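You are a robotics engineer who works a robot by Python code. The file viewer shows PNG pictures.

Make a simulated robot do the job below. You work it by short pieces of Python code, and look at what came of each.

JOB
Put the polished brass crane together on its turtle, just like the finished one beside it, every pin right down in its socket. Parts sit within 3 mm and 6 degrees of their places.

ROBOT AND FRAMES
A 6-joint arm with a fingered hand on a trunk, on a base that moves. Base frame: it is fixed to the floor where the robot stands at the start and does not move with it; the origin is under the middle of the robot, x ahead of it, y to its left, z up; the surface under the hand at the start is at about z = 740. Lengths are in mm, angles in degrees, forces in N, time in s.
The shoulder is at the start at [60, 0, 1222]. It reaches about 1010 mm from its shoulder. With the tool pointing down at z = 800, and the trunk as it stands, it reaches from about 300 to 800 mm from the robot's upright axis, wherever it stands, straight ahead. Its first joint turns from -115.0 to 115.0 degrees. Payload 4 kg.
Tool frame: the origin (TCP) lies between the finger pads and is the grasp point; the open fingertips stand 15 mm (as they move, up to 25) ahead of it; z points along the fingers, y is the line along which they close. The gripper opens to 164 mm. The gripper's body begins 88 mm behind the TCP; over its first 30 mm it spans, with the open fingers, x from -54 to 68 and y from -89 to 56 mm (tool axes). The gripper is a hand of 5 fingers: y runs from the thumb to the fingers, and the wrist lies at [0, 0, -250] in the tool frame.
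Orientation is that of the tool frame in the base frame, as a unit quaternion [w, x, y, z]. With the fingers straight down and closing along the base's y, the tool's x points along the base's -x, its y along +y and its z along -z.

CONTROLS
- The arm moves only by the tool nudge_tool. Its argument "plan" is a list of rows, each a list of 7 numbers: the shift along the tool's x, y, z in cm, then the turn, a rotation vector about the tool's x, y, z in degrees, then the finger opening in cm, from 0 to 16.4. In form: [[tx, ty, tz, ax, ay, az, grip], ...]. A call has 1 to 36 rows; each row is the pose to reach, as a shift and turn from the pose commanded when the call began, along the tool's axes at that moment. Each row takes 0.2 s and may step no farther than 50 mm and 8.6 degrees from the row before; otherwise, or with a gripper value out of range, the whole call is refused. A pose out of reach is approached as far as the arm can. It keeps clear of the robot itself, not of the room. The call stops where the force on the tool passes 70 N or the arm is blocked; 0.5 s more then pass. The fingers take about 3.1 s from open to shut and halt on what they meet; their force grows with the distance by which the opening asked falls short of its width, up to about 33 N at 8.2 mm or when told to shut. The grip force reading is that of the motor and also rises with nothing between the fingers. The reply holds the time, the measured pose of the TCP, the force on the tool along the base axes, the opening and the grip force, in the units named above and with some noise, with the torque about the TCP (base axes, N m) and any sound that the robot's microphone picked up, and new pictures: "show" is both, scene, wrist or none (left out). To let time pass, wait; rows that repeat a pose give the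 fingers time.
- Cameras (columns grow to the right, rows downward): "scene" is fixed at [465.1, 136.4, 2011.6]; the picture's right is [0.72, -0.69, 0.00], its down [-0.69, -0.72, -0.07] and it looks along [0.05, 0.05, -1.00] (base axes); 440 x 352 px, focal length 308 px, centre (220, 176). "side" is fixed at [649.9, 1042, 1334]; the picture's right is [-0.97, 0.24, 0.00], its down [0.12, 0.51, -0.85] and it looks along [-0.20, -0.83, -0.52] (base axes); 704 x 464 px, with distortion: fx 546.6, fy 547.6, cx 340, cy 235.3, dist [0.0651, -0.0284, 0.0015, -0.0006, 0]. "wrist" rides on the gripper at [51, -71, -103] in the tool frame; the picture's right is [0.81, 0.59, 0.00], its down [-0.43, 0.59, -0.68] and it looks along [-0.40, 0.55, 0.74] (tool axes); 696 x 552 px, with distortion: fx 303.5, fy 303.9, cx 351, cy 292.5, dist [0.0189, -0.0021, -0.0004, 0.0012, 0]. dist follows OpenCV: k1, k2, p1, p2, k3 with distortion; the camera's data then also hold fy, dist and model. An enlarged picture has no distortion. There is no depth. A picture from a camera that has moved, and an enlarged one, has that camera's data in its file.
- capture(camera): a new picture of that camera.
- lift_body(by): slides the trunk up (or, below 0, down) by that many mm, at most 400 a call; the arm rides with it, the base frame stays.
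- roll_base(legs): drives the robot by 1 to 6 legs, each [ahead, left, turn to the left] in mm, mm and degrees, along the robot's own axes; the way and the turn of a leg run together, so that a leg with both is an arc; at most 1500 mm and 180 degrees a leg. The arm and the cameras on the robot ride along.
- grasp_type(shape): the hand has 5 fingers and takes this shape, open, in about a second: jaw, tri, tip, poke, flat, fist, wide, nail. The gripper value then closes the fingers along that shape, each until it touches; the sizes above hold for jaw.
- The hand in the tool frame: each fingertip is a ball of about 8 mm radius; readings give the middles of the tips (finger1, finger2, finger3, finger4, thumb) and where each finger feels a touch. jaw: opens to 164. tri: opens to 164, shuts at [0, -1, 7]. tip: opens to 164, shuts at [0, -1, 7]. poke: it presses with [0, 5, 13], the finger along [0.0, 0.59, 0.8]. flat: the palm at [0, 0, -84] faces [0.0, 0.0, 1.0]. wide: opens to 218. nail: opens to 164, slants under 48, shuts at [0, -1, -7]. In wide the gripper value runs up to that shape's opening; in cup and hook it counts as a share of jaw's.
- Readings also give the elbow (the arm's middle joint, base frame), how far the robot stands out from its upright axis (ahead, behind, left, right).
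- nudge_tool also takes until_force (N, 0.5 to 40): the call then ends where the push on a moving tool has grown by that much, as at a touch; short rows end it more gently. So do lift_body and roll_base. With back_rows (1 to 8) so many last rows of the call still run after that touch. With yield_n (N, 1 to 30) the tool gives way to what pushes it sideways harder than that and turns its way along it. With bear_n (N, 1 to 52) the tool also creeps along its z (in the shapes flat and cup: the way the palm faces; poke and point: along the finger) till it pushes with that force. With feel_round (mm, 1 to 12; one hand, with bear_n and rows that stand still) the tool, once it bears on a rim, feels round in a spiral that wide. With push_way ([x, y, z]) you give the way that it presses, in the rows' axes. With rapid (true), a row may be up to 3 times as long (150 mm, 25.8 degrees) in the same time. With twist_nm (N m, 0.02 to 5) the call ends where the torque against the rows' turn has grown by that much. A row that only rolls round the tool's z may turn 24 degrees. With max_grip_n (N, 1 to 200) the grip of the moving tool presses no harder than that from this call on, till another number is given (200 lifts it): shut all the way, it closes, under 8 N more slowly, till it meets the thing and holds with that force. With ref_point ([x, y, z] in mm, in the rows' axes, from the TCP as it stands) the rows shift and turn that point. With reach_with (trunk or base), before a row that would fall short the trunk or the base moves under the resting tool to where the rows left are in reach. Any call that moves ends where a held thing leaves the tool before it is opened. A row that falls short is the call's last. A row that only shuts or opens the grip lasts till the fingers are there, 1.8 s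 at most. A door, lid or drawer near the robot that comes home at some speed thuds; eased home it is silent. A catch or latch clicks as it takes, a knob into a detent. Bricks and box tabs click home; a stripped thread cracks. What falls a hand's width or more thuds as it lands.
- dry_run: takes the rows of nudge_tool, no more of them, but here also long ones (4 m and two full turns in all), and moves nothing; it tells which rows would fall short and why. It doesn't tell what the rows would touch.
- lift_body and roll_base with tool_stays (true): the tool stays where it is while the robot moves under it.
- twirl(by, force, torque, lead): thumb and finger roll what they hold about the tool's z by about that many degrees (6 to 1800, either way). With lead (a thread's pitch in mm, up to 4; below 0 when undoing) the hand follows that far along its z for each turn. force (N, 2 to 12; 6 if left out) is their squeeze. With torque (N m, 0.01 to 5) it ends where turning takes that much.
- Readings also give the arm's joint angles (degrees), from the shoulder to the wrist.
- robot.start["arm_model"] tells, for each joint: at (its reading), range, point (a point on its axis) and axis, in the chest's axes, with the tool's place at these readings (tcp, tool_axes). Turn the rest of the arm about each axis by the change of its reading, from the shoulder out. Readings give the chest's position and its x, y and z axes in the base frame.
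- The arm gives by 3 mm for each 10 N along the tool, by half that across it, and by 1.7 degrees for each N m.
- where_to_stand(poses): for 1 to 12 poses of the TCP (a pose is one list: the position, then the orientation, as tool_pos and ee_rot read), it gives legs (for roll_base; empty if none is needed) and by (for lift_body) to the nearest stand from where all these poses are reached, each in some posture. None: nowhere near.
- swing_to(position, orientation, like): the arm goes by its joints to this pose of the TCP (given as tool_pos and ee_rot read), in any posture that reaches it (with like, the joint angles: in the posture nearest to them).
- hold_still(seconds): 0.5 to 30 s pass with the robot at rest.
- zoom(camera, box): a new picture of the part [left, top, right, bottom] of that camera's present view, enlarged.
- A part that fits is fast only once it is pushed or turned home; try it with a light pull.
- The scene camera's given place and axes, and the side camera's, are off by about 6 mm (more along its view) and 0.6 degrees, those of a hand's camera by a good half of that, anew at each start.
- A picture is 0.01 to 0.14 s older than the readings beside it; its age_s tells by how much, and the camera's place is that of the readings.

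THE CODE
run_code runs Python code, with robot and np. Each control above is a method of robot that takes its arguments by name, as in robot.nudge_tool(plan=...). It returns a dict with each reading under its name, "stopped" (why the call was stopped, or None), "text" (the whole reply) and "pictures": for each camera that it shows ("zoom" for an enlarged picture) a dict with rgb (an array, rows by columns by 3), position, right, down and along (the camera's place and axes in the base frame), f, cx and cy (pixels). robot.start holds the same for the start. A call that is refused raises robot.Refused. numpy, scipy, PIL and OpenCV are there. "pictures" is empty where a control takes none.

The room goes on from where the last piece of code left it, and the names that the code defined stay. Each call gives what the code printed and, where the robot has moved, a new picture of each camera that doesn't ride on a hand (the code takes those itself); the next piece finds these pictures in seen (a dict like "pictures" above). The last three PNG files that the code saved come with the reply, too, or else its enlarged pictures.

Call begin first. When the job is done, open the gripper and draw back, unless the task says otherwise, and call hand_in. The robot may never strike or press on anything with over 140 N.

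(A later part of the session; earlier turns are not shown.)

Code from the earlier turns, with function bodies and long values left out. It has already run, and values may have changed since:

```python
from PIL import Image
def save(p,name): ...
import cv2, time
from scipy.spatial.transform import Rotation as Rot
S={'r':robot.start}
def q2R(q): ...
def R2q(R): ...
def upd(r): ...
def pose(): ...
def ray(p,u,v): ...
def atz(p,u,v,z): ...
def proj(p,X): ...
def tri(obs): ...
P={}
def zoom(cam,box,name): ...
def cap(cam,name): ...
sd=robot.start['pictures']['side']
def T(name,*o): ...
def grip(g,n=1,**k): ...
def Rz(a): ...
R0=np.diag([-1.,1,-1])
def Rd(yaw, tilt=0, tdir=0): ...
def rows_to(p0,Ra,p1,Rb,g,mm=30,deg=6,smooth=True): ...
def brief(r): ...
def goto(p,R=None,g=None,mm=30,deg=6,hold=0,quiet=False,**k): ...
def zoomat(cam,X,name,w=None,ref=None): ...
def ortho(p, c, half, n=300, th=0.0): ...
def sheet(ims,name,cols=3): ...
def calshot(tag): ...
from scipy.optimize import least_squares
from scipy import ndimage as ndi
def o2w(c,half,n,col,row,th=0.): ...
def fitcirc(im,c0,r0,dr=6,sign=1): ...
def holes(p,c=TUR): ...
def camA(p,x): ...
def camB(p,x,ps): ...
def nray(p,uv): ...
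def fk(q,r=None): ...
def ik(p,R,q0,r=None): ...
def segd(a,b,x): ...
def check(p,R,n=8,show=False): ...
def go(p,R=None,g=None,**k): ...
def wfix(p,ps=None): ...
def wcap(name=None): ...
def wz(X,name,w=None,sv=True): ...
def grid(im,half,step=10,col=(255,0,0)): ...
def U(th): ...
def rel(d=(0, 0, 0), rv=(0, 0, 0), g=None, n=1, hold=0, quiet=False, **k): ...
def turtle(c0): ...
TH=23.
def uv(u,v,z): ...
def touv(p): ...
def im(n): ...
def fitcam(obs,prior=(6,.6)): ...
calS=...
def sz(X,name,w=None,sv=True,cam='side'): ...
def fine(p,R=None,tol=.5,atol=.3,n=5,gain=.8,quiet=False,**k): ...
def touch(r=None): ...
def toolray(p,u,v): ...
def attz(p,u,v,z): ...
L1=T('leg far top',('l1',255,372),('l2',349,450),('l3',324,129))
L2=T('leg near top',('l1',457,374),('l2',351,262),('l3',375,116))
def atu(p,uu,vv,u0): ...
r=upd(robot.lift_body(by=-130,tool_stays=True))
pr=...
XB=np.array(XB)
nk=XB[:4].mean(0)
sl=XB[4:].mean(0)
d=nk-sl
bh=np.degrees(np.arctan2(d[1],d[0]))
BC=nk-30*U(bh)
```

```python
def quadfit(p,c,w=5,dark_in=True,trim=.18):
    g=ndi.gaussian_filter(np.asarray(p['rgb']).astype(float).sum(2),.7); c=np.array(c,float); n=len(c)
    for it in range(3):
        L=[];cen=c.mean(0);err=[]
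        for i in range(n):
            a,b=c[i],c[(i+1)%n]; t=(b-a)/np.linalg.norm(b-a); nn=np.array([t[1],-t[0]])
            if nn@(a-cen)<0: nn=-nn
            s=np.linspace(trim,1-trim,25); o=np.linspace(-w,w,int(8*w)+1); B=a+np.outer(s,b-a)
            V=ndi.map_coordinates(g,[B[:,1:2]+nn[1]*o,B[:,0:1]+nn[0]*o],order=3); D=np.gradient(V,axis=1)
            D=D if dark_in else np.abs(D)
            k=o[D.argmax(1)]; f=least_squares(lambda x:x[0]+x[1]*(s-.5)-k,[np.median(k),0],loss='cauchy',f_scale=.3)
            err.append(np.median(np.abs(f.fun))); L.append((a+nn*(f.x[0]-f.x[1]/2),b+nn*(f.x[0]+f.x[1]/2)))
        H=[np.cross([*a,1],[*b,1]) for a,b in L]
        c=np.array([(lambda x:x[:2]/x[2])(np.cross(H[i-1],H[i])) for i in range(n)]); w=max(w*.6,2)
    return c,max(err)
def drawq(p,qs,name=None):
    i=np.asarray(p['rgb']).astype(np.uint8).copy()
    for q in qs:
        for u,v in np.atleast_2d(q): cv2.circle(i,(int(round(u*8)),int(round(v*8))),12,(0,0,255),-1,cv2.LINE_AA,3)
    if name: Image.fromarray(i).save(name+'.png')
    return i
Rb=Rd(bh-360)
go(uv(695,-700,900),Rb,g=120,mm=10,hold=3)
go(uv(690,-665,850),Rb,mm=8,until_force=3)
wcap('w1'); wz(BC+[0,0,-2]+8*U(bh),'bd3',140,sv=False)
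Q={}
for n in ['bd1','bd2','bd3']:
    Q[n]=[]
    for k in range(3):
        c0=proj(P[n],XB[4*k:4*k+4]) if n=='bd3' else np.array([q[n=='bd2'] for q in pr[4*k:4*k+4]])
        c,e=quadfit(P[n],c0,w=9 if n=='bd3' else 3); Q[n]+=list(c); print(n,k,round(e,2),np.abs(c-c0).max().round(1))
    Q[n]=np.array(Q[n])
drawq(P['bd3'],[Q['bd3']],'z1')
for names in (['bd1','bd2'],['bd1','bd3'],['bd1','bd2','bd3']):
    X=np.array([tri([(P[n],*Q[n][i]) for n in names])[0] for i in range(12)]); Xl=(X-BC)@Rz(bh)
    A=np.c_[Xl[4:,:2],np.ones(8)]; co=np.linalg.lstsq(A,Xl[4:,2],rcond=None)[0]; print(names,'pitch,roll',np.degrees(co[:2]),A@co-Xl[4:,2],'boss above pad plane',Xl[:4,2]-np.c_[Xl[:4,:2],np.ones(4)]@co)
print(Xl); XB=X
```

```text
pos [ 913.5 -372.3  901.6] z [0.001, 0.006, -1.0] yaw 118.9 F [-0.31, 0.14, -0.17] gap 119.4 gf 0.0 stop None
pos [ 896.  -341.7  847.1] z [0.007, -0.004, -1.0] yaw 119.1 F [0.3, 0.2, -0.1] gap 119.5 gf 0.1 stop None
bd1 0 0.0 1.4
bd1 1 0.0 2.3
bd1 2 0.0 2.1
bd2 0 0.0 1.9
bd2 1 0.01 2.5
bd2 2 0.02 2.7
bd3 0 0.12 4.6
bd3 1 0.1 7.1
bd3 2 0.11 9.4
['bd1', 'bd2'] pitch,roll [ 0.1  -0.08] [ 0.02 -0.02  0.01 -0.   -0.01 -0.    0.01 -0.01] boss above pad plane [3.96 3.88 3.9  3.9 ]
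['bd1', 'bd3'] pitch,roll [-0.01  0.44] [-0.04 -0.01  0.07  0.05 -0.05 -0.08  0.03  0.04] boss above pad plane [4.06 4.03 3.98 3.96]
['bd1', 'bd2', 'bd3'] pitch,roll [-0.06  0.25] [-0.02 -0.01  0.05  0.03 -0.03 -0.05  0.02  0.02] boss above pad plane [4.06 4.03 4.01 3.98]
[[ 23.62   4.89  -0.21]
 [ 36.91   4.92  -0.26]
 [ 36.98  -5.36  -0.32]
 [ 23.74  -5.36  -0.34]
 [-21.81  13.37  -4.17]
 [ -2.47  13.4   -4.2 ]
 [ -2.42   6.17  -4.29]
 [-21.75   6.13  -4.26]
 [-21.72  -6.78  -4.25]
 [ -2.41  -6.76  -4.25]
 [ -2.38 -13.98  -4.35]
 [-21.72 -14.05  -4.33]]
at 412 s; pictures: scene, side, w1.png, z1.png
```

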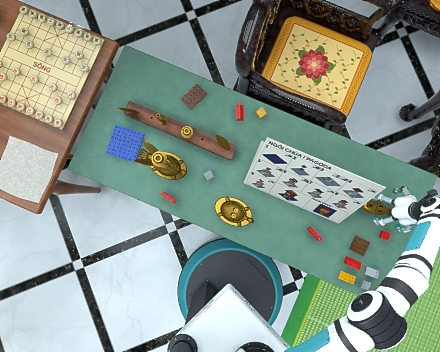

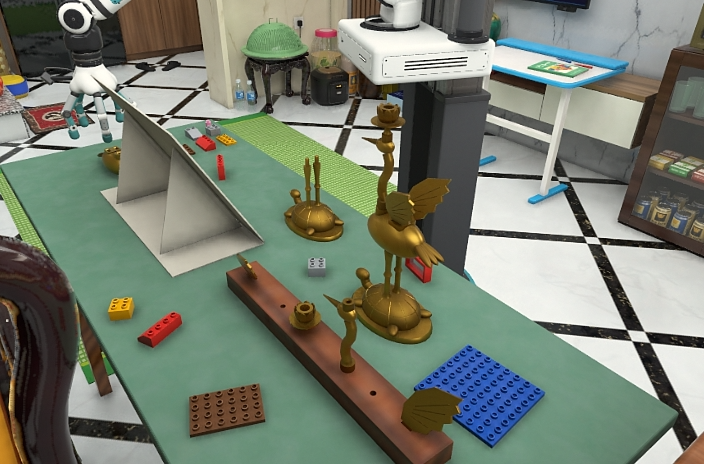

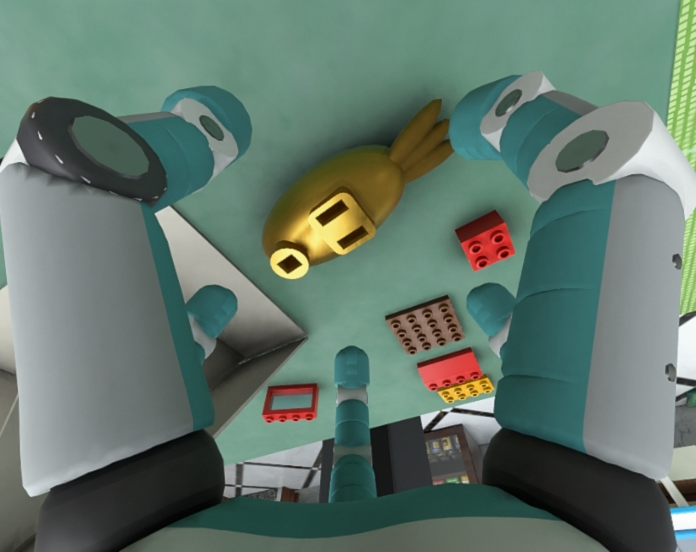

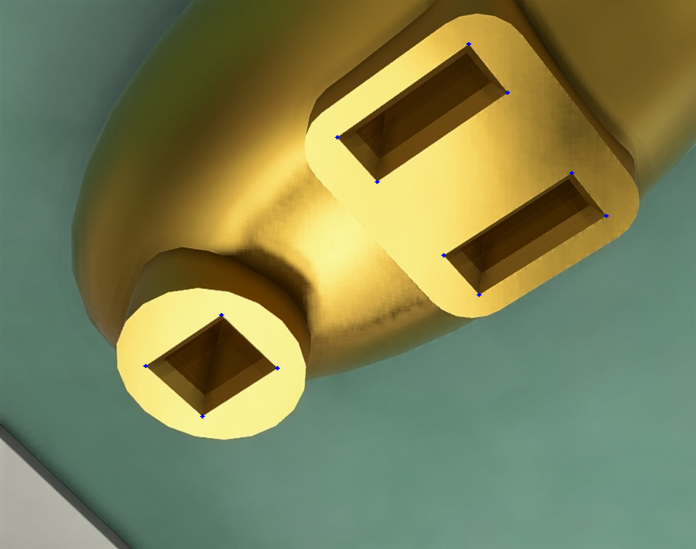

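```python
BM=np.array([[23.45,5.08,4],[36.55,5.08,4],[36.55,-5.08,4],[23.45,-5.08,4],[-21.57,13.58,0],[-2.43,13.58,0],[-2.43,6.42,0],[-21.57,6.42,0],[-21.57,-6.42,0],[-2.43,-6.42,0],[-2.43,-13.58,0],[-21.57,-13.58,0]])
def pnp(p,M,uv_,R0_,t0):
    def f(x): return (proj(p,M@(Rot.from_rotvec(x[3:]).as_matrix()@R0_).T+x[:3])-uv_).ravel()
    s=least_squares(f,np.r_[t0,0,0,0],loss='soft_l1',f_scale=.7); return Rot.from_rotvec(s.x[3:]).as_matrix()@R0_,s.x[:3],np.sqrt(np.mean(s.fun**2))
def ypr(R): return Rot.from_matrix(R).as_euler('ZYX',degrees=True)
for n in Q:
    R_,t_,e=pnp(P[n],BM,Q[n],Rz(bh),BC); print(n,t_,ypr(R_),e)
BCw=t_.copy(); bh=ypr(R_)[0]; Rb=Rd(bh)
G=BCw+7*U(bh-90); G[2]=770
go([G[0],G[1],825],Rb,g=122,mm=5,until_force=3); fine([G[0],G[1],825],Rb,gain=.6,tol=.8,n=3)
go([G[0],G[1],790],Rb,mm=4,until_force=2)
wcap('w1')
```

```text
bd1 [ 880.96 -326.21  792.33] [119.2   -0.02   0.02] 0.06954260921295574
bd2 [ 881.88 -326.22  791.48] [119.17  -0.12   0.11] 0.05731648286949876
bd3 [ 882.96 -325.74  792.51] [119.26   0.09   0.09] 0.328953541320758
pos [ 886.2 -322.4  827.2] z [-0.005, -0.001, -1.0] yaw 119.3 F [0.3, 0.4, 0.1] gap 121.6 gf 0.1 stop None
fine 3 [ 1.27 -0.22 -1.6 ] [ 0.08 -0.31 -0.07] [-0.2, 0.4, -0.1]
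pos [ 887.5 -322.   789.1] z [0.004, -0.0, -1.0] yaw 119.3 F [0.3, 0.3, 0.1] gap 121.6 gf 0.0 stop None
at 419 s; pictures: scene, side, w1.png
```

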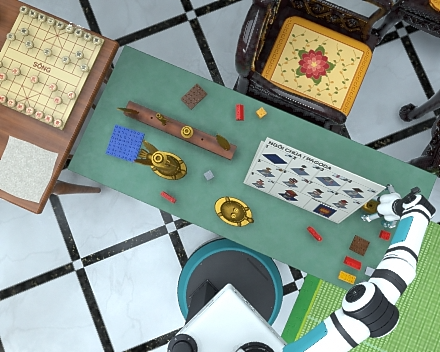

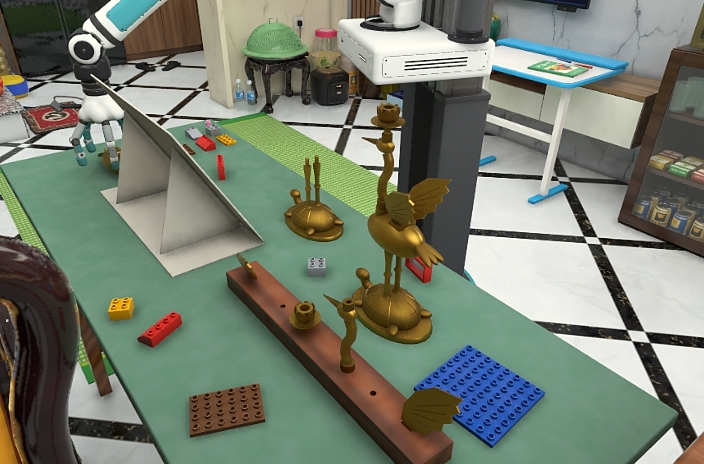

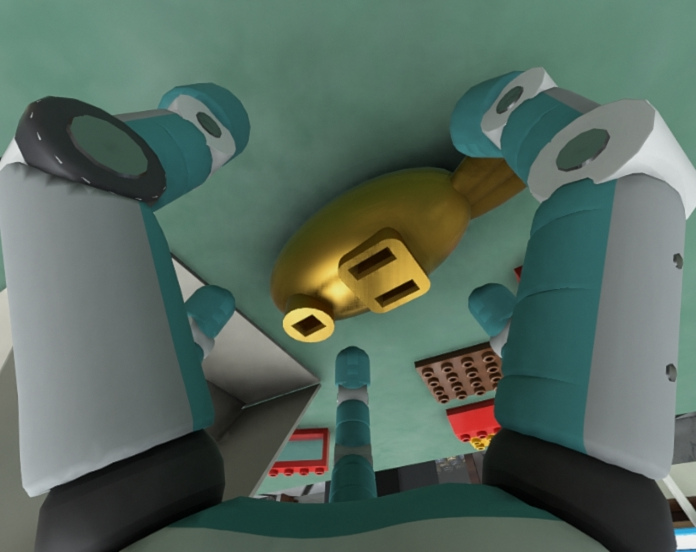

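```python
def bodypose(Rg_,tg,name='bp',w=170,win=9):
    wcap(); p=wz(tg+Rg_@np.array([8,0,2.]),name,w,sv=False); Rc,t=Rg_,tg
    for it in range(2):
        qs=[];
        for k in range(3):
            c,e=quadfit(p,proj(p,BM[4*k:4*k+4]@Rc.T+t),w=win if it==0 else 3); qs+=list(c)
        qs=np.array(qs); Rc,t,e=pnp(p,BM,qs,Rc,t)
    Rb_,tb,_=pnp(p['qb'],BM,qs,Rc,t); p0,Rt_=p['ps']; S['bodyT']=(Rt_.T@Rb_,Rt_.T@(tb-p0))
    drawq(p,[qs],name); print('body',t,ypr(Rc),'rms %.2f'%e,'in tool',S['bodyT'][1],ypr(R0@S['bodyT'][0])); return Rc,t
go(G,Rb,mm=3,until_force=2); fine(G,Rb,gain=.6,tol=.8,n=3)
Rc,t=bodypose(Rz(bh),BCw,win=14)
r=rel(g=100,hold=3,max_grip_n=5); print(touch())
r=rel(g=20,hold=14,max_grip_n=5); print(r['fingertips'],touch())
wcap('w1')
```

```text
pos [ 890.6 -323.5  771. ] z [-0.001, 0.003, -1.0] yaw 118.9 F [-0.1, -0.8, -0.4] gap 121.6 gf 0.0 stop None
fine 3 [ 0.47  0.68 -1.  ] [-0.16 -0.04  0.09] [0.0, 0.6, -0.1]
body [ 883.35 -325.55  792.32] [119.25  -0.01   0.13] rms 0.43 in tool [  0.18   6.8  -22.32] [-0.04  0.11  0.02]
pos [ 888.7 -323.   770.9] z [-0.004, 0.0, -1.0] yaw 119.2 F [0.09, 0.15, 0.07] gap 99.7 gf 0.1 stop None
none
pos [ 888.4 -322.8  770.7] z [-0.003, 0.002, -1.0] yaw 119.2 F [0.22, -0.31, 0.05] gap 59.2 gf 5.0 stop None
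[[42.6, -14.9, 5.9], [27.1, 38.1, 5.6], [-27.4, 39.3, 5.9], [-43.8, -14.9, 5.7], [-0.6, -26.5, 6.3]]  [[41.0, -10.3, 5.9], [25.9, 33.1, 6.0], [-26.6, 33.7, 5.9], [-41.7, -10.6, 6.7], [-1.7, -19.5, 6.1]]
at 431 s; pictures: scene, side, bp.png, w1.png
```

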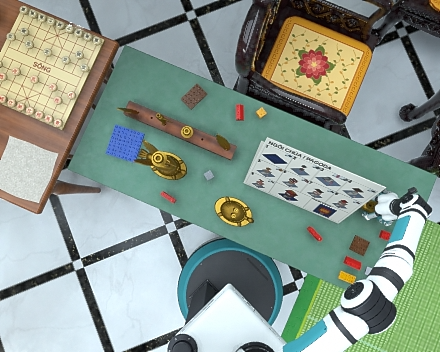

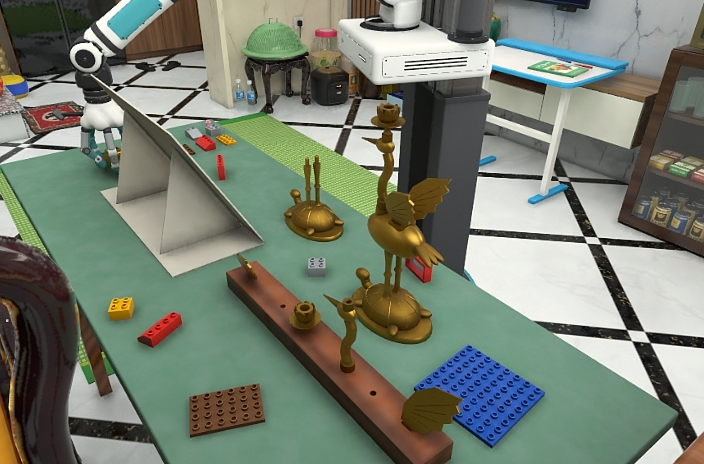

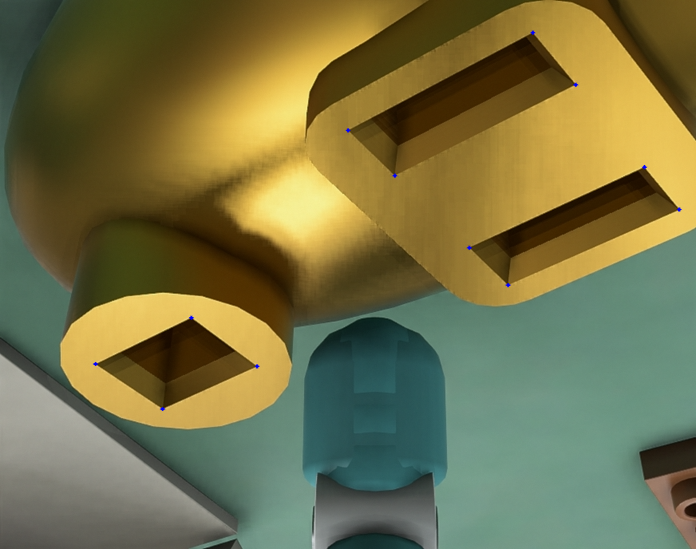

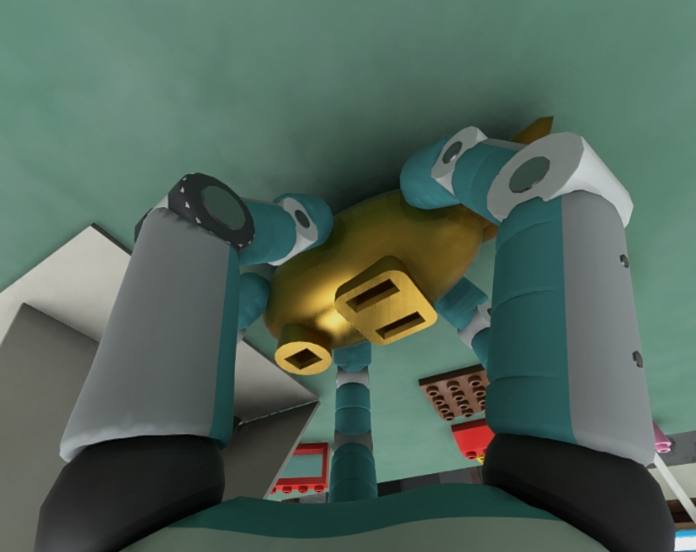

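```python
def bodynow(**k):
    p0,Rt_=pose(); return bodypose(Rt_@S['bodyT'][0],p0+Rt_@S['bodyT'][1],**k)
r=rel(g=20,hold=4,max_grip_n=12)
r=rel(g=20,hold=4,max_grip_n=24); print(r['fingertips'],touch())
bodynow(w=190,win=14)
r=rel((0,0,10),n=5,hold=4); print(r['wrist_torque'],touch())
bodynow(w=190,win=14)
```

```text
pos [ 888.4 -322.2  769.2] z [-0.003, 0.002, -1.0] yaw 119.2 F [0.62, -0.41, 0.08] gap 58.9 gf 11.7 stop None
pos [ 888.4 -322.3  769.3] z [-0.003, 0.002, -1.0] yaw 119.2 F [0.57, -0.23, 0.01] gap 57.4 gf 24.3 stop None
[[39.1, -15.0, 4.5], [25.7, 37.3, 5.1], [-25.6, 39.3, 5.9], [-39.3, -15.4, 4.7], [0.2, -24.0, 4.9]]  [[36.6, -9.5, 4.5], [25.1, 32.9, 5.7], [-25.1, 33.5, 6.3], [-37.9, -10.2, 10.8], [-0.9, -18.9, 5.0]]
body [ 878.77 -325.23  789.57] [115.78  -4.     3.34] rms 2.89 in tool [ -2.2   10.73 -20.38] [-3.48 -3.8   3.35]
pos [ 888.4 -322.8  780. ] z [-0.002, 0.001, -1.0] yaw 119.2 F [0.09, 0.02, -4.56] gap 57.0 gf 23.9 stop None
[0.07, -0.03, -0.01]  [[36.9, -10.1, 4.9], [24.7, 33.0, 5.5], [-25.6, 33.6, 5.7], [-38.9, -10.9, 12.0], [-0.8, -18.0, 5.3]]
body [ 878.15 -325.77  799.99] [115.61  -3.97   3.28] rms 3.07 in tool [ -2.29  10.74 -20.37] [-3.68 -3.82  3.29]
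at 437 s; pictures: scene, side, bp.png
```

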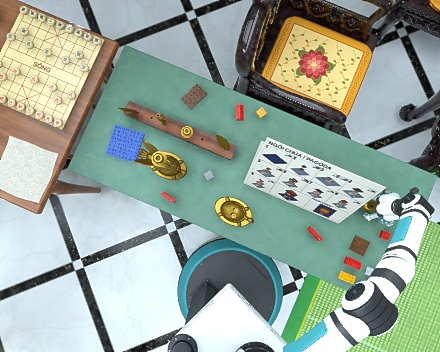

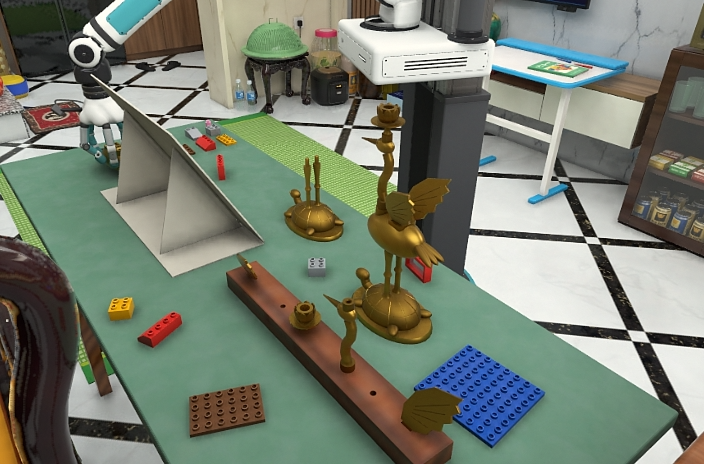

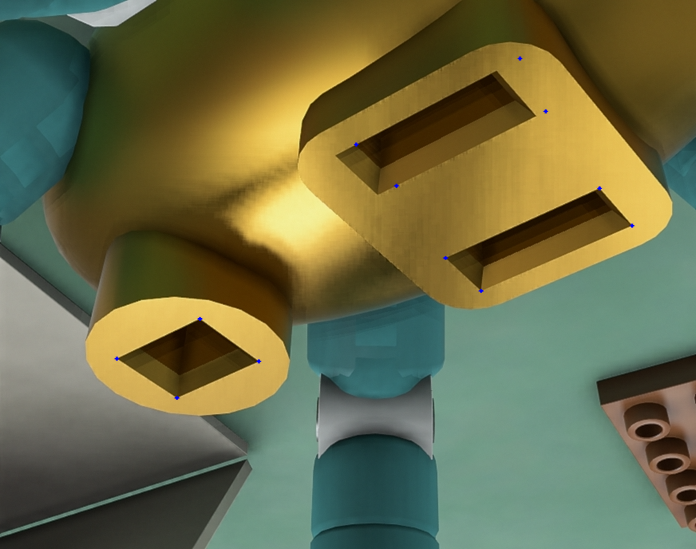

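```python
def bodyinit(p,c):
    qs=np.concatenate([quadfit(p,c[4*k:4*k+4],w=4)[0] for k in range(3)])
    p0,Rt_=p['ps']; R_,t_,e=pnp(p['qb'],BM,qs,Rt_@S['bodyT'][0],p0+Rt_@S['bodyT'][1]); S['bodyT']=(Rt_.T@R_,Rt_.T@(t_-p0)); print(t_,ypr(R_),e,S['bodyT'][1])
bodyinit(P['bp'],np.array([(259,361),(177,397),(117,358),(200,319),(632,226),(481,291),(446,258),(599,188),(535,118),(379,194),(336,155),(496,71)]))
p0,_=pose()
go(p0+[0,0,30],Rb,mm=6)
go(p0+[0,0,50]-40*U(TH+90),Rb,mm=8)
bodynow(w=190,win=6); print(touch())
```

```text
[ 880.51 -325.25  803.08] [120.01   0.82   0.64] 0.34964293262479834 [ -1.76   8.1  -23.07]
pos [ 887.6 -323.1  811.6] z [-0.002, 0.001, -1.0] yaw 119.2 F [-0.4, -0.3, -4.5] gap 57.0 gf 24.1 stop None
pos [ 903.3 -358.1  828.4] z [0.003, -0.002, -1.0] yaw 119.2 F [0.3, 0.0, -5.0] gap 56.7 gf 24.1 stop None
body [ 895.14 -360.96  851.15] [120.72   1.69   1.79] rms 1.25 in tool [ -1.49   9.15 -23.43] [1.49 1.43 1.87]
 [[36.6, -11.0, 4.7], [26.3, 33.1, 5.7], [-26.0, 34.2, 6.1], [-38.7, -9.4, 11.5], [-0.8, -19.0, 5.3]]
at 441 s; pictures: scene, side, bp.png
```

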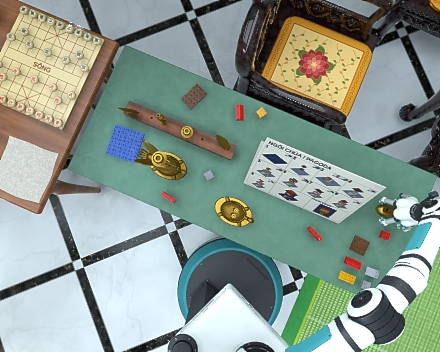

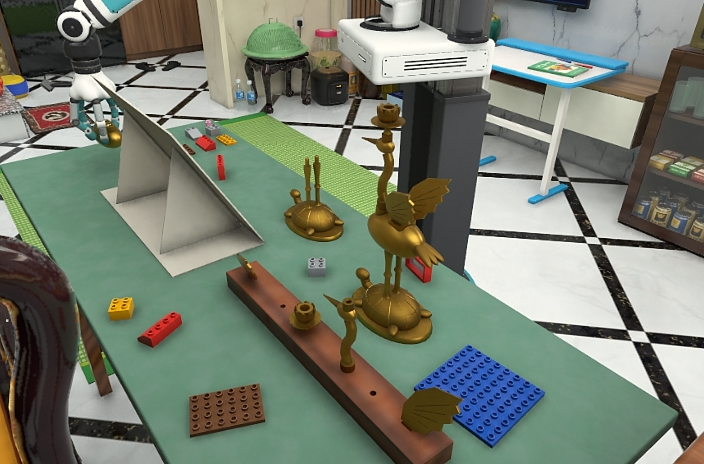

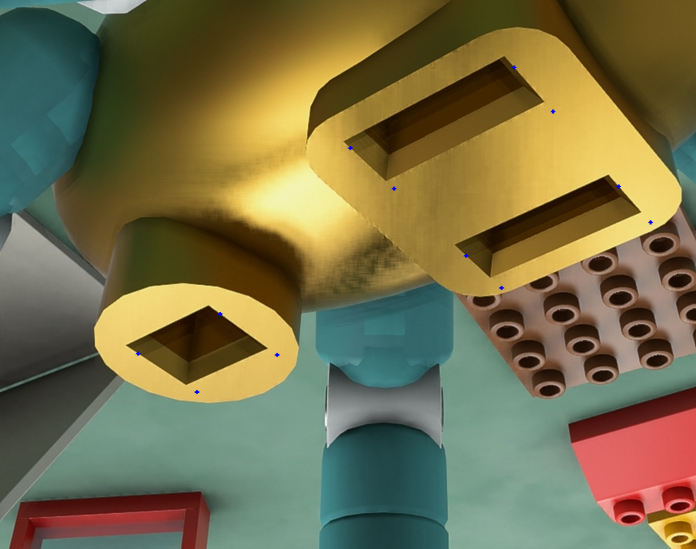

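```python
def coarse(p,c,rng=30):
    g=ndi.gaussian_filter(np.asarray(p['rgb']).astype(float).sum(2),1.5); gy,gx=np.gradient(g); pts=[];ns=[]
    for k in range(len(c)//4):
        q=c[4*k:4*k+4];cen=q.mean(0)
        for i in range(4):
            a,b=q[i],q[(i+1)%4];t=(b-a)/np.linalg.norm(b-a);nn=np.array([t[1],-t[0]]);nn*=np.sign(nn@(a-cen))
            for s in np.linspace(.15,.85,10): pts.append(a+s*(b-a));ns.append(nn)
    pts=np.array(pts);ns=np.array(ns);best=(-1e9,0)
    for dx in range(-rng,rng+1):
        for dy in range(-rng,rng+1):
            x=np.clip(np.round(pts[:,0]+dx).astype(int),0,g.shape[1]-1);y=np.clip(np.round(pts[:,1]+dy).astype(int),0,g.shape[0]-1)
            sc_=np.clip(gx[y,x]*ns[:,0]+gy[y,x]*ns[:,1],-10,25).sum()
            if sc_>best[0]: best=(sc_,np.array([dx,dy]))
    return c+best[1]
def bodyfit(p,Rc,t,use=(0,1,2)):
    idx=np.concatenate([np.arange(4*k,4*k+4) for k in use]); M=BM[idx]
    c=coarse(p,proj(p,M@Rc.T+t))
    for it in range(2):
        qs=np.concatenate([quadfit(p,c[4*k:4*k+4],w=5 if it==0 else 2.5)[0] for k in range(len(use))])
        Rc,t,e=pnp(p,M,qs,Rc,t); c=proj(p,M@Rc.T+t)
    return Rc,t,e,qs
def bodynow(name='bp',w=190):
    wcap(); p0,Rt_=pose(); Rc,t=Rt_@S['bodyT'][0],p0+Rt_@S['bodyT'][1]
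    p=wz(t+Rc@np.array([8,0,2.]),name,w,sv=False)
    Rc,t,e,qs=bodyfit(p['qb'],Rc,t); drawq(p,[qs],name)
    if e<.8: S['bodyT']=(Rt_.T@Rc,Rt_.T@(t-p0))
    print('body',t,ypr(Rc),'rms %.2f'%e,'in tool',S['bodyT'][1],ypr(R0@S['bodyT'][0])); return Rc,t
bodynow()
go(uv(600,-700,900),Rd(-220),mm=10)
go(uv(470,-620,940),Rd(-150),mm=10,deg=4)
go(uv(450,-400,980),Rd(-90),mm=10,deg=4) if not check(uv(450,-400,980),Rd(-90),show=True) else None
bodynow(); print(touch())
```

```text
body [ 895.68 -360.13  851.3 ] [120.14   1.29   0.67] rms 0.35 in tool [ -1.79   7.71 -22.93] [0.97 0.99 0.84]
pos [ 827.4 -411.5  901.2] z [-0.002, 0.001, -1.0] yaw 140.1 F [0.0, -0.4, -4.4] gap 56.3 gf 24.0 stop None
pos [ 675.9 -387.8  939.8] z [-0.003, 0.003, -1.0] yaw -150.1 F [-0.3, 0.1, -5.1] gap 55.7 gf 24.0 stop None
[-15.84   9.93   0.   128.51  -0.04  41.52  16.05] model dist 563 []
pos [ 569.3 -191.6  979.6] z [0.001, -0.004, -1.0] yaw -90.0 F [-0.4, 0.6, -5.3] gap 55.6 gf 24.2 stop None
body [ 576.98 -193.7  1001.94] [-89.08   1.17   1.81] rms 1.26 in tool [ -1.79   7.71 -22.93] [0.97 0.99 0.84]
 [[37.6, -11.3, 4.3], [26.6, 33.0, 4.8], [-26.4, 33.5, 6.1], [-39.5, -10.1, 12.2], [-1.1, -18.6, 5.7]]
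at 457 s; pictures: scene, side, bp.png
```

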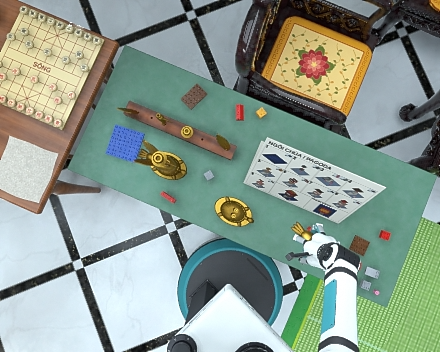

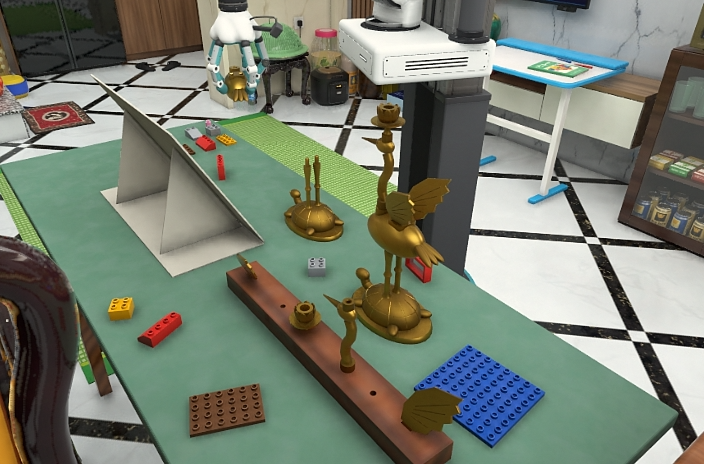

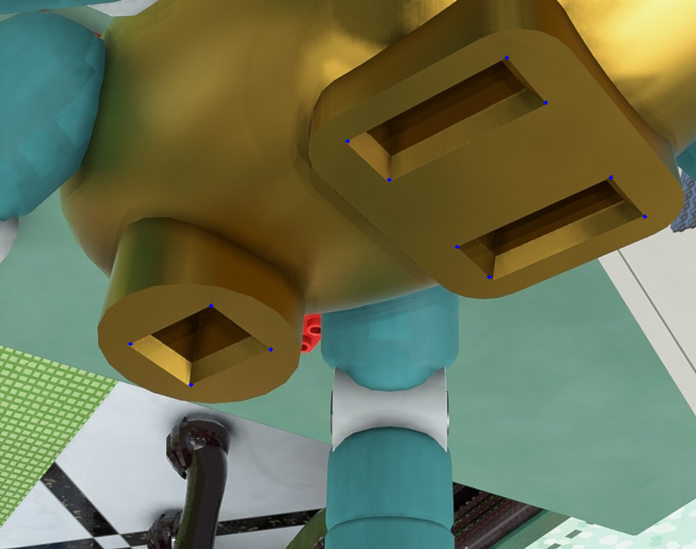

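```python
def bodyfit(p,Rc,t,use=(0,1,2)):
    idx=np.concatenate([np.arange(4*k,4*k+4) for k in use]); M=BM[idx]
    c=coarse(p,proj(p,M@Rc.T+t))
    for it in range(2):
        qs=np.concatenate([quadfit(p,c[4*k:4*k+4],w=4 if it==0 else 2.5,dark_in=False)[0] for k in range(len(use))])
        Rc,t,e=pnp(p,M,qs,Rc,t); c=proj(p,M@Rc.T+t)
    return Rc,t,e,qs
LC=(L1+L2)/2; hd=19.8-90
def tool_for(Rw,tw,TT):
    Rt_=Rw@TT[0].T; return tw-Rt_@TT[1],Rt_
pt,Rt_=tool_for(Rz(hd),np.array([LC[0],LC[1],1025.]),S['bodyT']); print(pt,check(pt,Rt_,show=True))
go(pt,Rt_,mm=12); fine(pt,Rt_,gain=.6,tol=.8,n=3)
bodynow(); wz(LC,'z1'); save(S['w'],'w1.png'); print(proj(P['z1']['qb'],[L1,L2]),S['r']['joint angles'])
```

```text
[-53.47  14.2    0.   118.61  -0.45  48.42  35.11] model dist 296 []
[ 452.1    52.26 1002.15] []
pos [ 452.4   52.6 1000.6] z [-0.009, -0.026, -1.0] yaw -71.3 F [-0.6, 0.2, -4.9] gap 55.5 gf 23.6 stop None
fine 3 [0.9  1.16 0.95] [-0.25 -0.37  0.04] [-0.1, 0.6, -3.8]
body [ 459.18   51.68 1023.65] [-70.39   0.71   0.36] rms 0.44 in tool [ -2.28   7.31 -22.67] [0.83 1.34 1.46]
[[409.43 346.92]
 [299.63 201.46]] [-52.9, 13.7, 0.0, 119.1, 0.1, 48.3, 34.3]
at 468 s; pictures: scene, side, bp.png, z1.png, w1.png
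```

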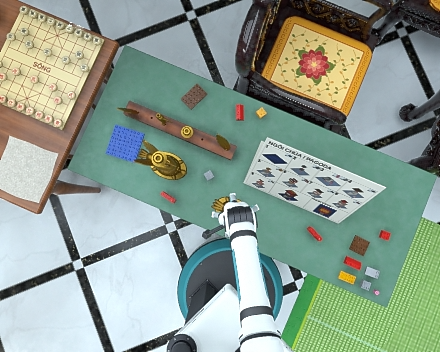

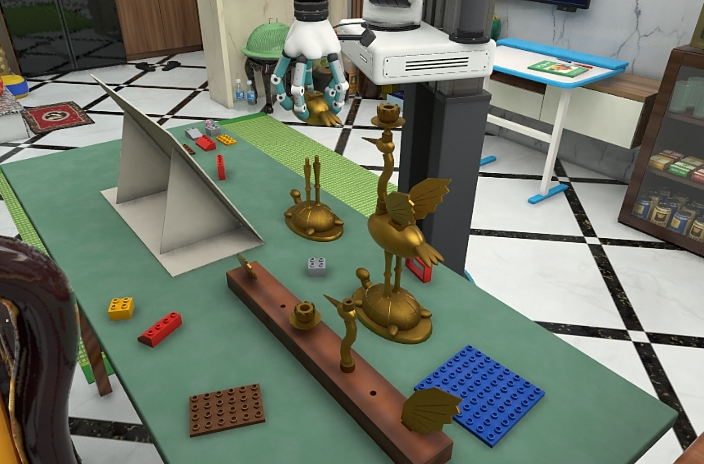

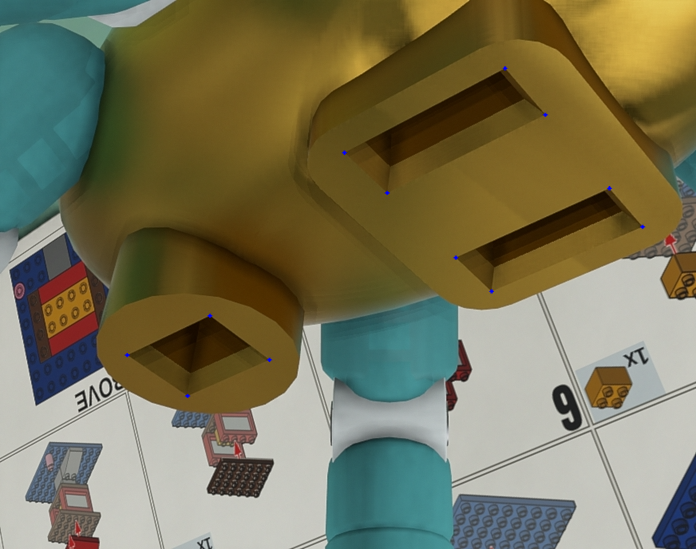

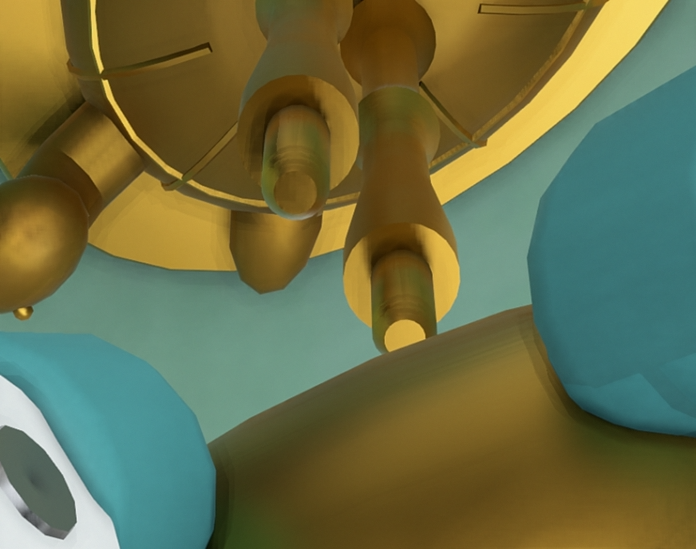

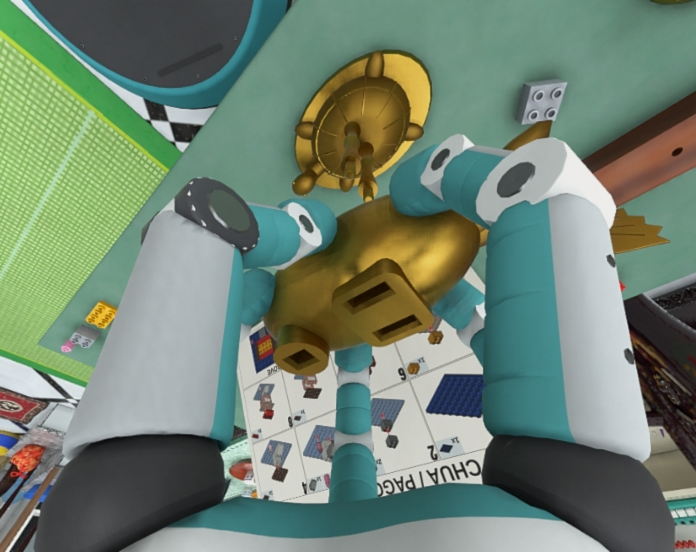

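```python
a=atz(P['z1']['qb'],404,336,894.8);b=atz(P['z1']['qb'],296,190,894.8); print(a,b,np.linalg.norm(a-b),np.degrees(np.arctan2(*(a-b)[[1,0]])))
LCq=(a+b)/2
pt,Rt_=tool_for(Rz(hd),np.array([LCq[0],LCq[1],975.]),S['bodyT'])
go(pt,Rt_,mm=5,until_force=3); fine(pt,Rt_,gain=.6,tol=.7,n=4)
Rc,t=bodynow(); wz(LC,'z1'); print(proj(P['z1']['qb'],[a,b])); sz(LC+[0,0,15],'z2')
```

```text
[468.92  57.05 894.8 ] [448.22  49.84 894.8 ] 21.918440456739525 19.227936821677194
pos [451.5  51.9 952.8] z [-0.011, -0.032, -0.999] yaw -71.3 F [0.1, 0.5, -4.9] gap 55.6 gf 24.1 stop None
fine 3 [ 0.16 -0.07 -0.63] [ 0.06 -0.09 -0.07] [0.2, 1.4, -4.3]
body [458.52  53.45 975.65] [-70.13  -0.01   0.03] rms 0.42 in tool [ -2.36   7.25 -22.6 ] [0.83 1.35 1.59]
[[399.65 335.43]
 [271.85 174.05]]
at 474 s; pictures: scene, side, bp.png, z1.png, z2.png
```

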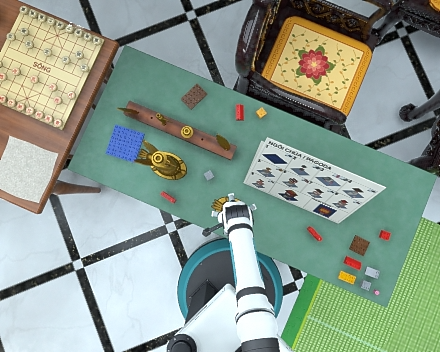

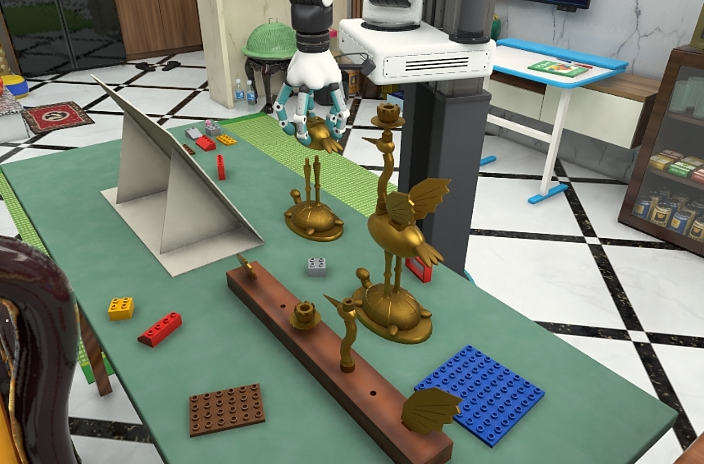

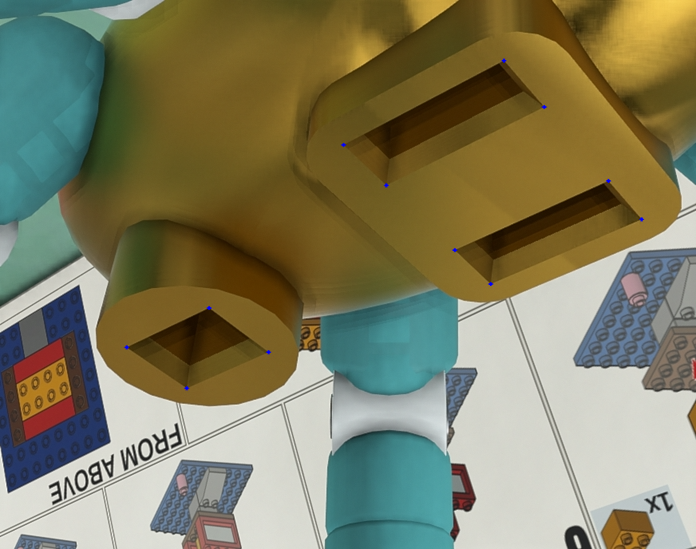

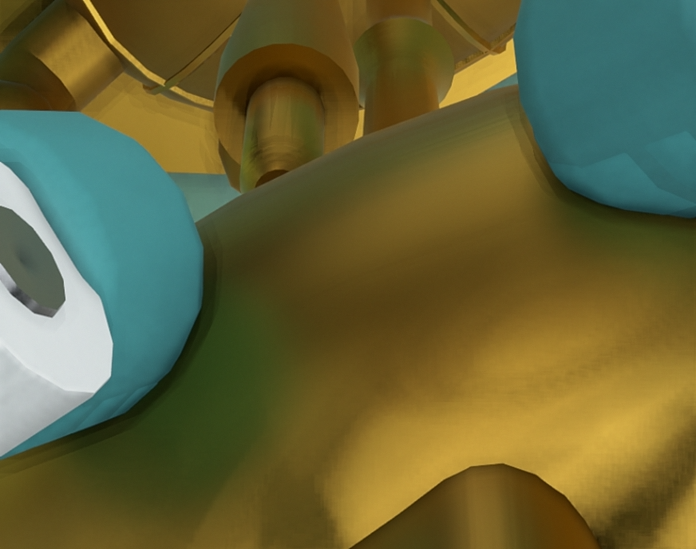

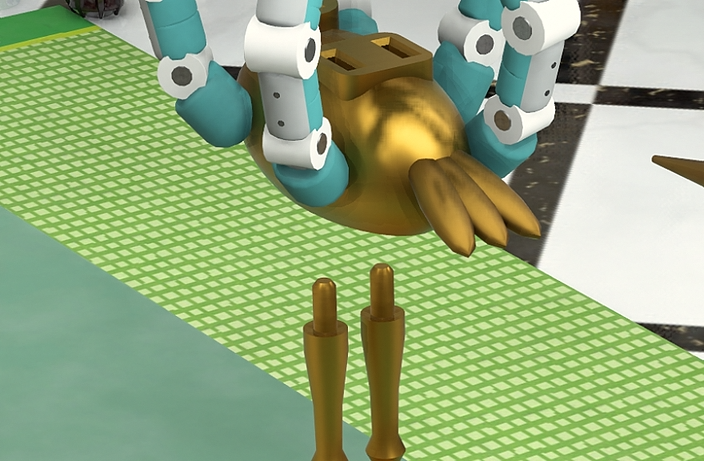

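```python
print('near shoulder',atz(P['z1']['qb'],287,120,877.1),'expected',t-11*U(19.8))
p=P['z2']; i=drawq(p,[proj(p,BM@Rc.T+t),proj(p,[a,b])]); 
Image.fromarray(cv2.resize(i[:330,250:480],None,fx=3,fy=3,interpolation=cv2.INTER_CUBIC)).save('z2.png'); print(proj(p,BM@Rc.T+t)[4:],proj(p,[a,b]))
```

```text
near shoulder [451.28  49.84 877.1 ] expected [448.17  49.73 975.65]
[[353.05  65.6 ]
 [321.45  47.67]
 [340.87  43.48]
 [372.61  61.3 ]
 [407.38  53.65]
 [375.38  36.04]
 [394.45  31.92]
 [426.59  49.43]] [[329.88 279.83]
 [386.77 265.62]]
at 474 s; pictures: z2.png
```

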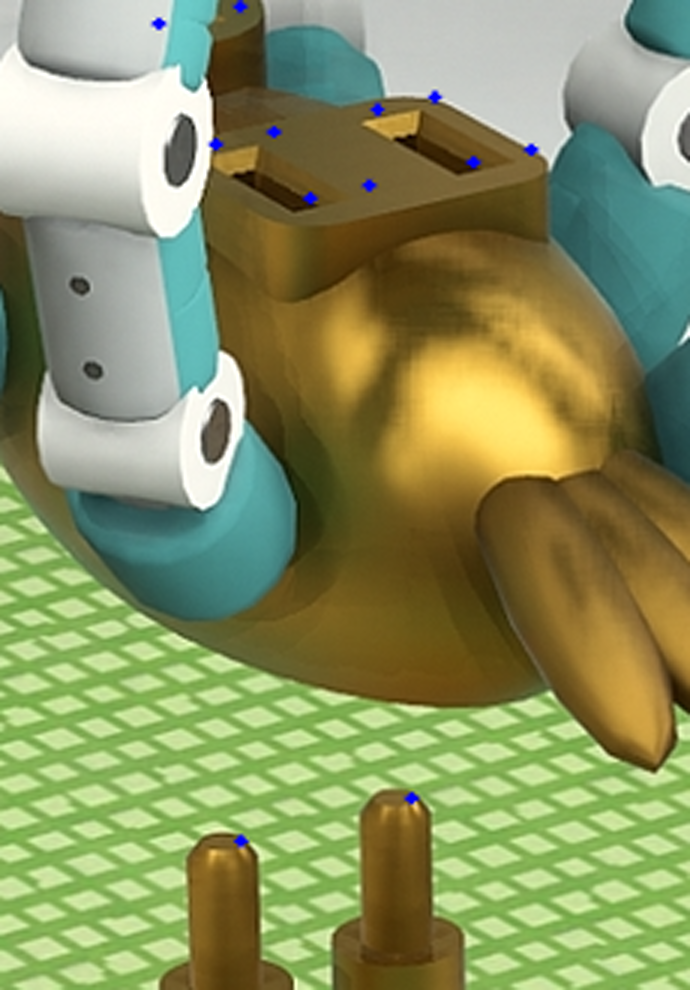

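```python
BM=BM*1.01
Rc,t,e,qs=bodyfit(P['bp']['qb'],Rc,t); p0,Rt0=P['bp']['ps']; S['bodyT']=(Rt0.T@Rc,Rt0.T@(t-p0)); print(t,ypr(Rc),e)
def shiftcam(p,X,uv_):
    def f(x):
        q=dict(p); q['position']=p['position']+x[0]*p['right']+x[1]*p['down']; return (proj(q,X)-uv_).ravel()
    s=least_squares(f,[0,0.]); q=dict(p); q['position']=p['position']+s.x[0]*p['right']+s.x[1]*p['down']; print('shift',s.x,np.abs(s.fun).max()); return q
ps_=P['z2']; Xb=BM@Rc.T+t
c=coarse(ps_,proj(ps_,Xb[8:12]),18); c,e=quadfit(ps_,c,w=2,dark_in=False); print(c,e)
q=shiftcam(ps_,Xb[8:12],c)
Xn,e=tri([(q,382.3,266),(P['z1']['qb'],272,192)]); print('near pin top',Xn,e)
Xs,e=tri([(q,383,314),(P['z1']['qb'],287,110)]); print('near shoulder',Xs,e)
print('near socket',t+Rc@np.array([0,-11.1,-50.4]))
drawq(ps_,[c,[(382.3,266),(383,314)]],'z2')
```

```text
[459.39  53.19 974.85] [-70.13  -0.02   0.03] 0.42558485339790286
[[411.8   62.92]
 [379.49  45.84]
 [399.86  41.92]
 [431.08  58.36]] 0.17606184499777888
shift [-2.21 -2.25] 0.9092441193356535
near pin top [450.66  48.97 896.24] [1.3 1.3]
near shoulder [450.71  49.91 879.29] [1.43 1.43]
near socket [448.98  49.4  924.44]
at 474 s; pictures: z2.png
```

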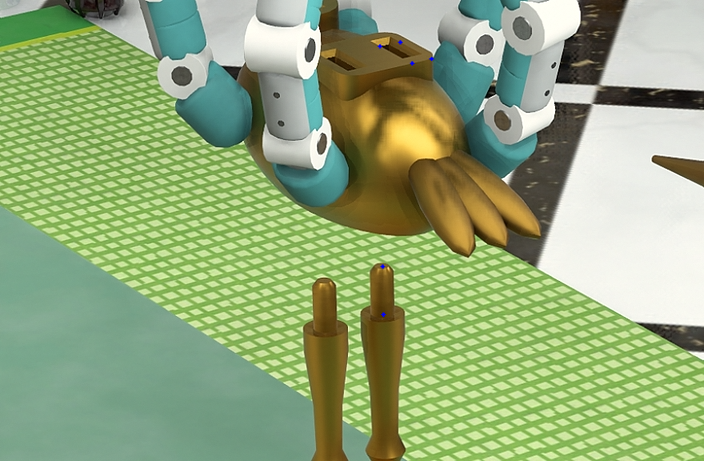

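```python
c=np.array([(401.7,58.3),(371,40.7),(389,36.7),(419,54.3),(366.3,66.3),(348,70.3)])-.33
q=shiftcam(ps_,Xb[[8,9,10,11,7,4]],c)
Xn,e=tri([(q,382.3,266),(P['z1']['qb'],272,192)]); print('near pin top',Xn,e)
Xs,e=tri([(q,383,314),(P['z1']['qb'],287,110)]); print('near shoulder',Xs,e)
print('near socket',t+Rc@np.array([0,-11.1,-50.4]), atz(q,324,280,Xn[2]),t+Rc@np.array([0,11.1,-50.4]))
```

```text
shift [ 1.13 -0.62] 2.219235072312756
near pin top [449.05  49.7  895.64] [0.54 0.54]
near shoulder [449.14  50.6  878.59] [0.42 0.42]
near socket [448.98  49.4  924.44] [469.82  57.41 895.64] [469.86  56.95 924.45]
at 474 s; pictures: none, as the robot has not moved
```

```python
pb=p0.copy(); pb[:2]+=[0,.3]; Rb_=Rt0
go(pb-[0,0,24],Rb_,mm=3,until_force=3); fine(pb-[0,0,25],Rb_,gain=.6,tol=.6,n=4,until_force=3)
z0=pose()[0][2]; print('expected first touch',pb[2]-28.8,'seat',pb[2]-28.8-17.6)
for i in range(7):
    r=rel((0,0,-4),n=5,hold=2,until_force=3.5)
    if r['stopped']: break
wcap(); print(S['r']['mean force'],S['r']['wrist_torque']); sz(LC+[0,0,0],'z2')
```

```text
pos [450.7  51.3 927.9] z [-0.018, -0.032, -0.999] yaw -70.9 F [-0.3, -0.1, -4.9] gap 55.1 gf 24.0 stop None
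fine 3 [-0.3 -0.4 -0.1] [0. 0. 0.] [0.1, 0.1, -5.1]
expected first touch 924.4000000000001 seat 906.8000000000001
pos [450.7  53.1 924.8] z [-0.018, -0.032, -0.999] yaw -70.9 F [-0.44, 0.02, -4.9] gap 55.9 gf 24.1 stop None
pos [448.7  54.  920.5] z [-0.018, -0.032, -0.999] yaw -70.9 F [0.04, -0.04, -4.76] gap 55.5 gf 23.9 stop None
pos [451.   53.9 915.7] z [-0.018, -0.032, -0.999] yaw -70.9 F [0.16, -0.09, -5.02] gap 55.3 gf 23.6 stop None
pos [451.   51.5 913.4] z [-0.018, -0.032, -0.999] yaw -70.9 F [-0.09, 0.06, -4.77] gap 55.7 gf 24.1 stop None
pos [449.9  53.1 907.6] z [-0.019, -0.033, -0.999] yaw -70.9 F [-0.08, -0.06, -4.98] gap 55.7 gf 24.3 stop None
pos [450.7  53.  906.9] z [-0.016, -0.033, -0.999] yaw -70.9 F [0.3, 1.0, -3.1] gap 55.6 gf 23.8 stop stopped in row 5: the force on the tool changed by as much as was asked; the commanded pose now lies on the row's line, as far along as the tool got
[-0.18, -0.03, -3.37] [-0.02, 0.04, 0.01]
at 491 s; pictures: scene, side, z2.png
```

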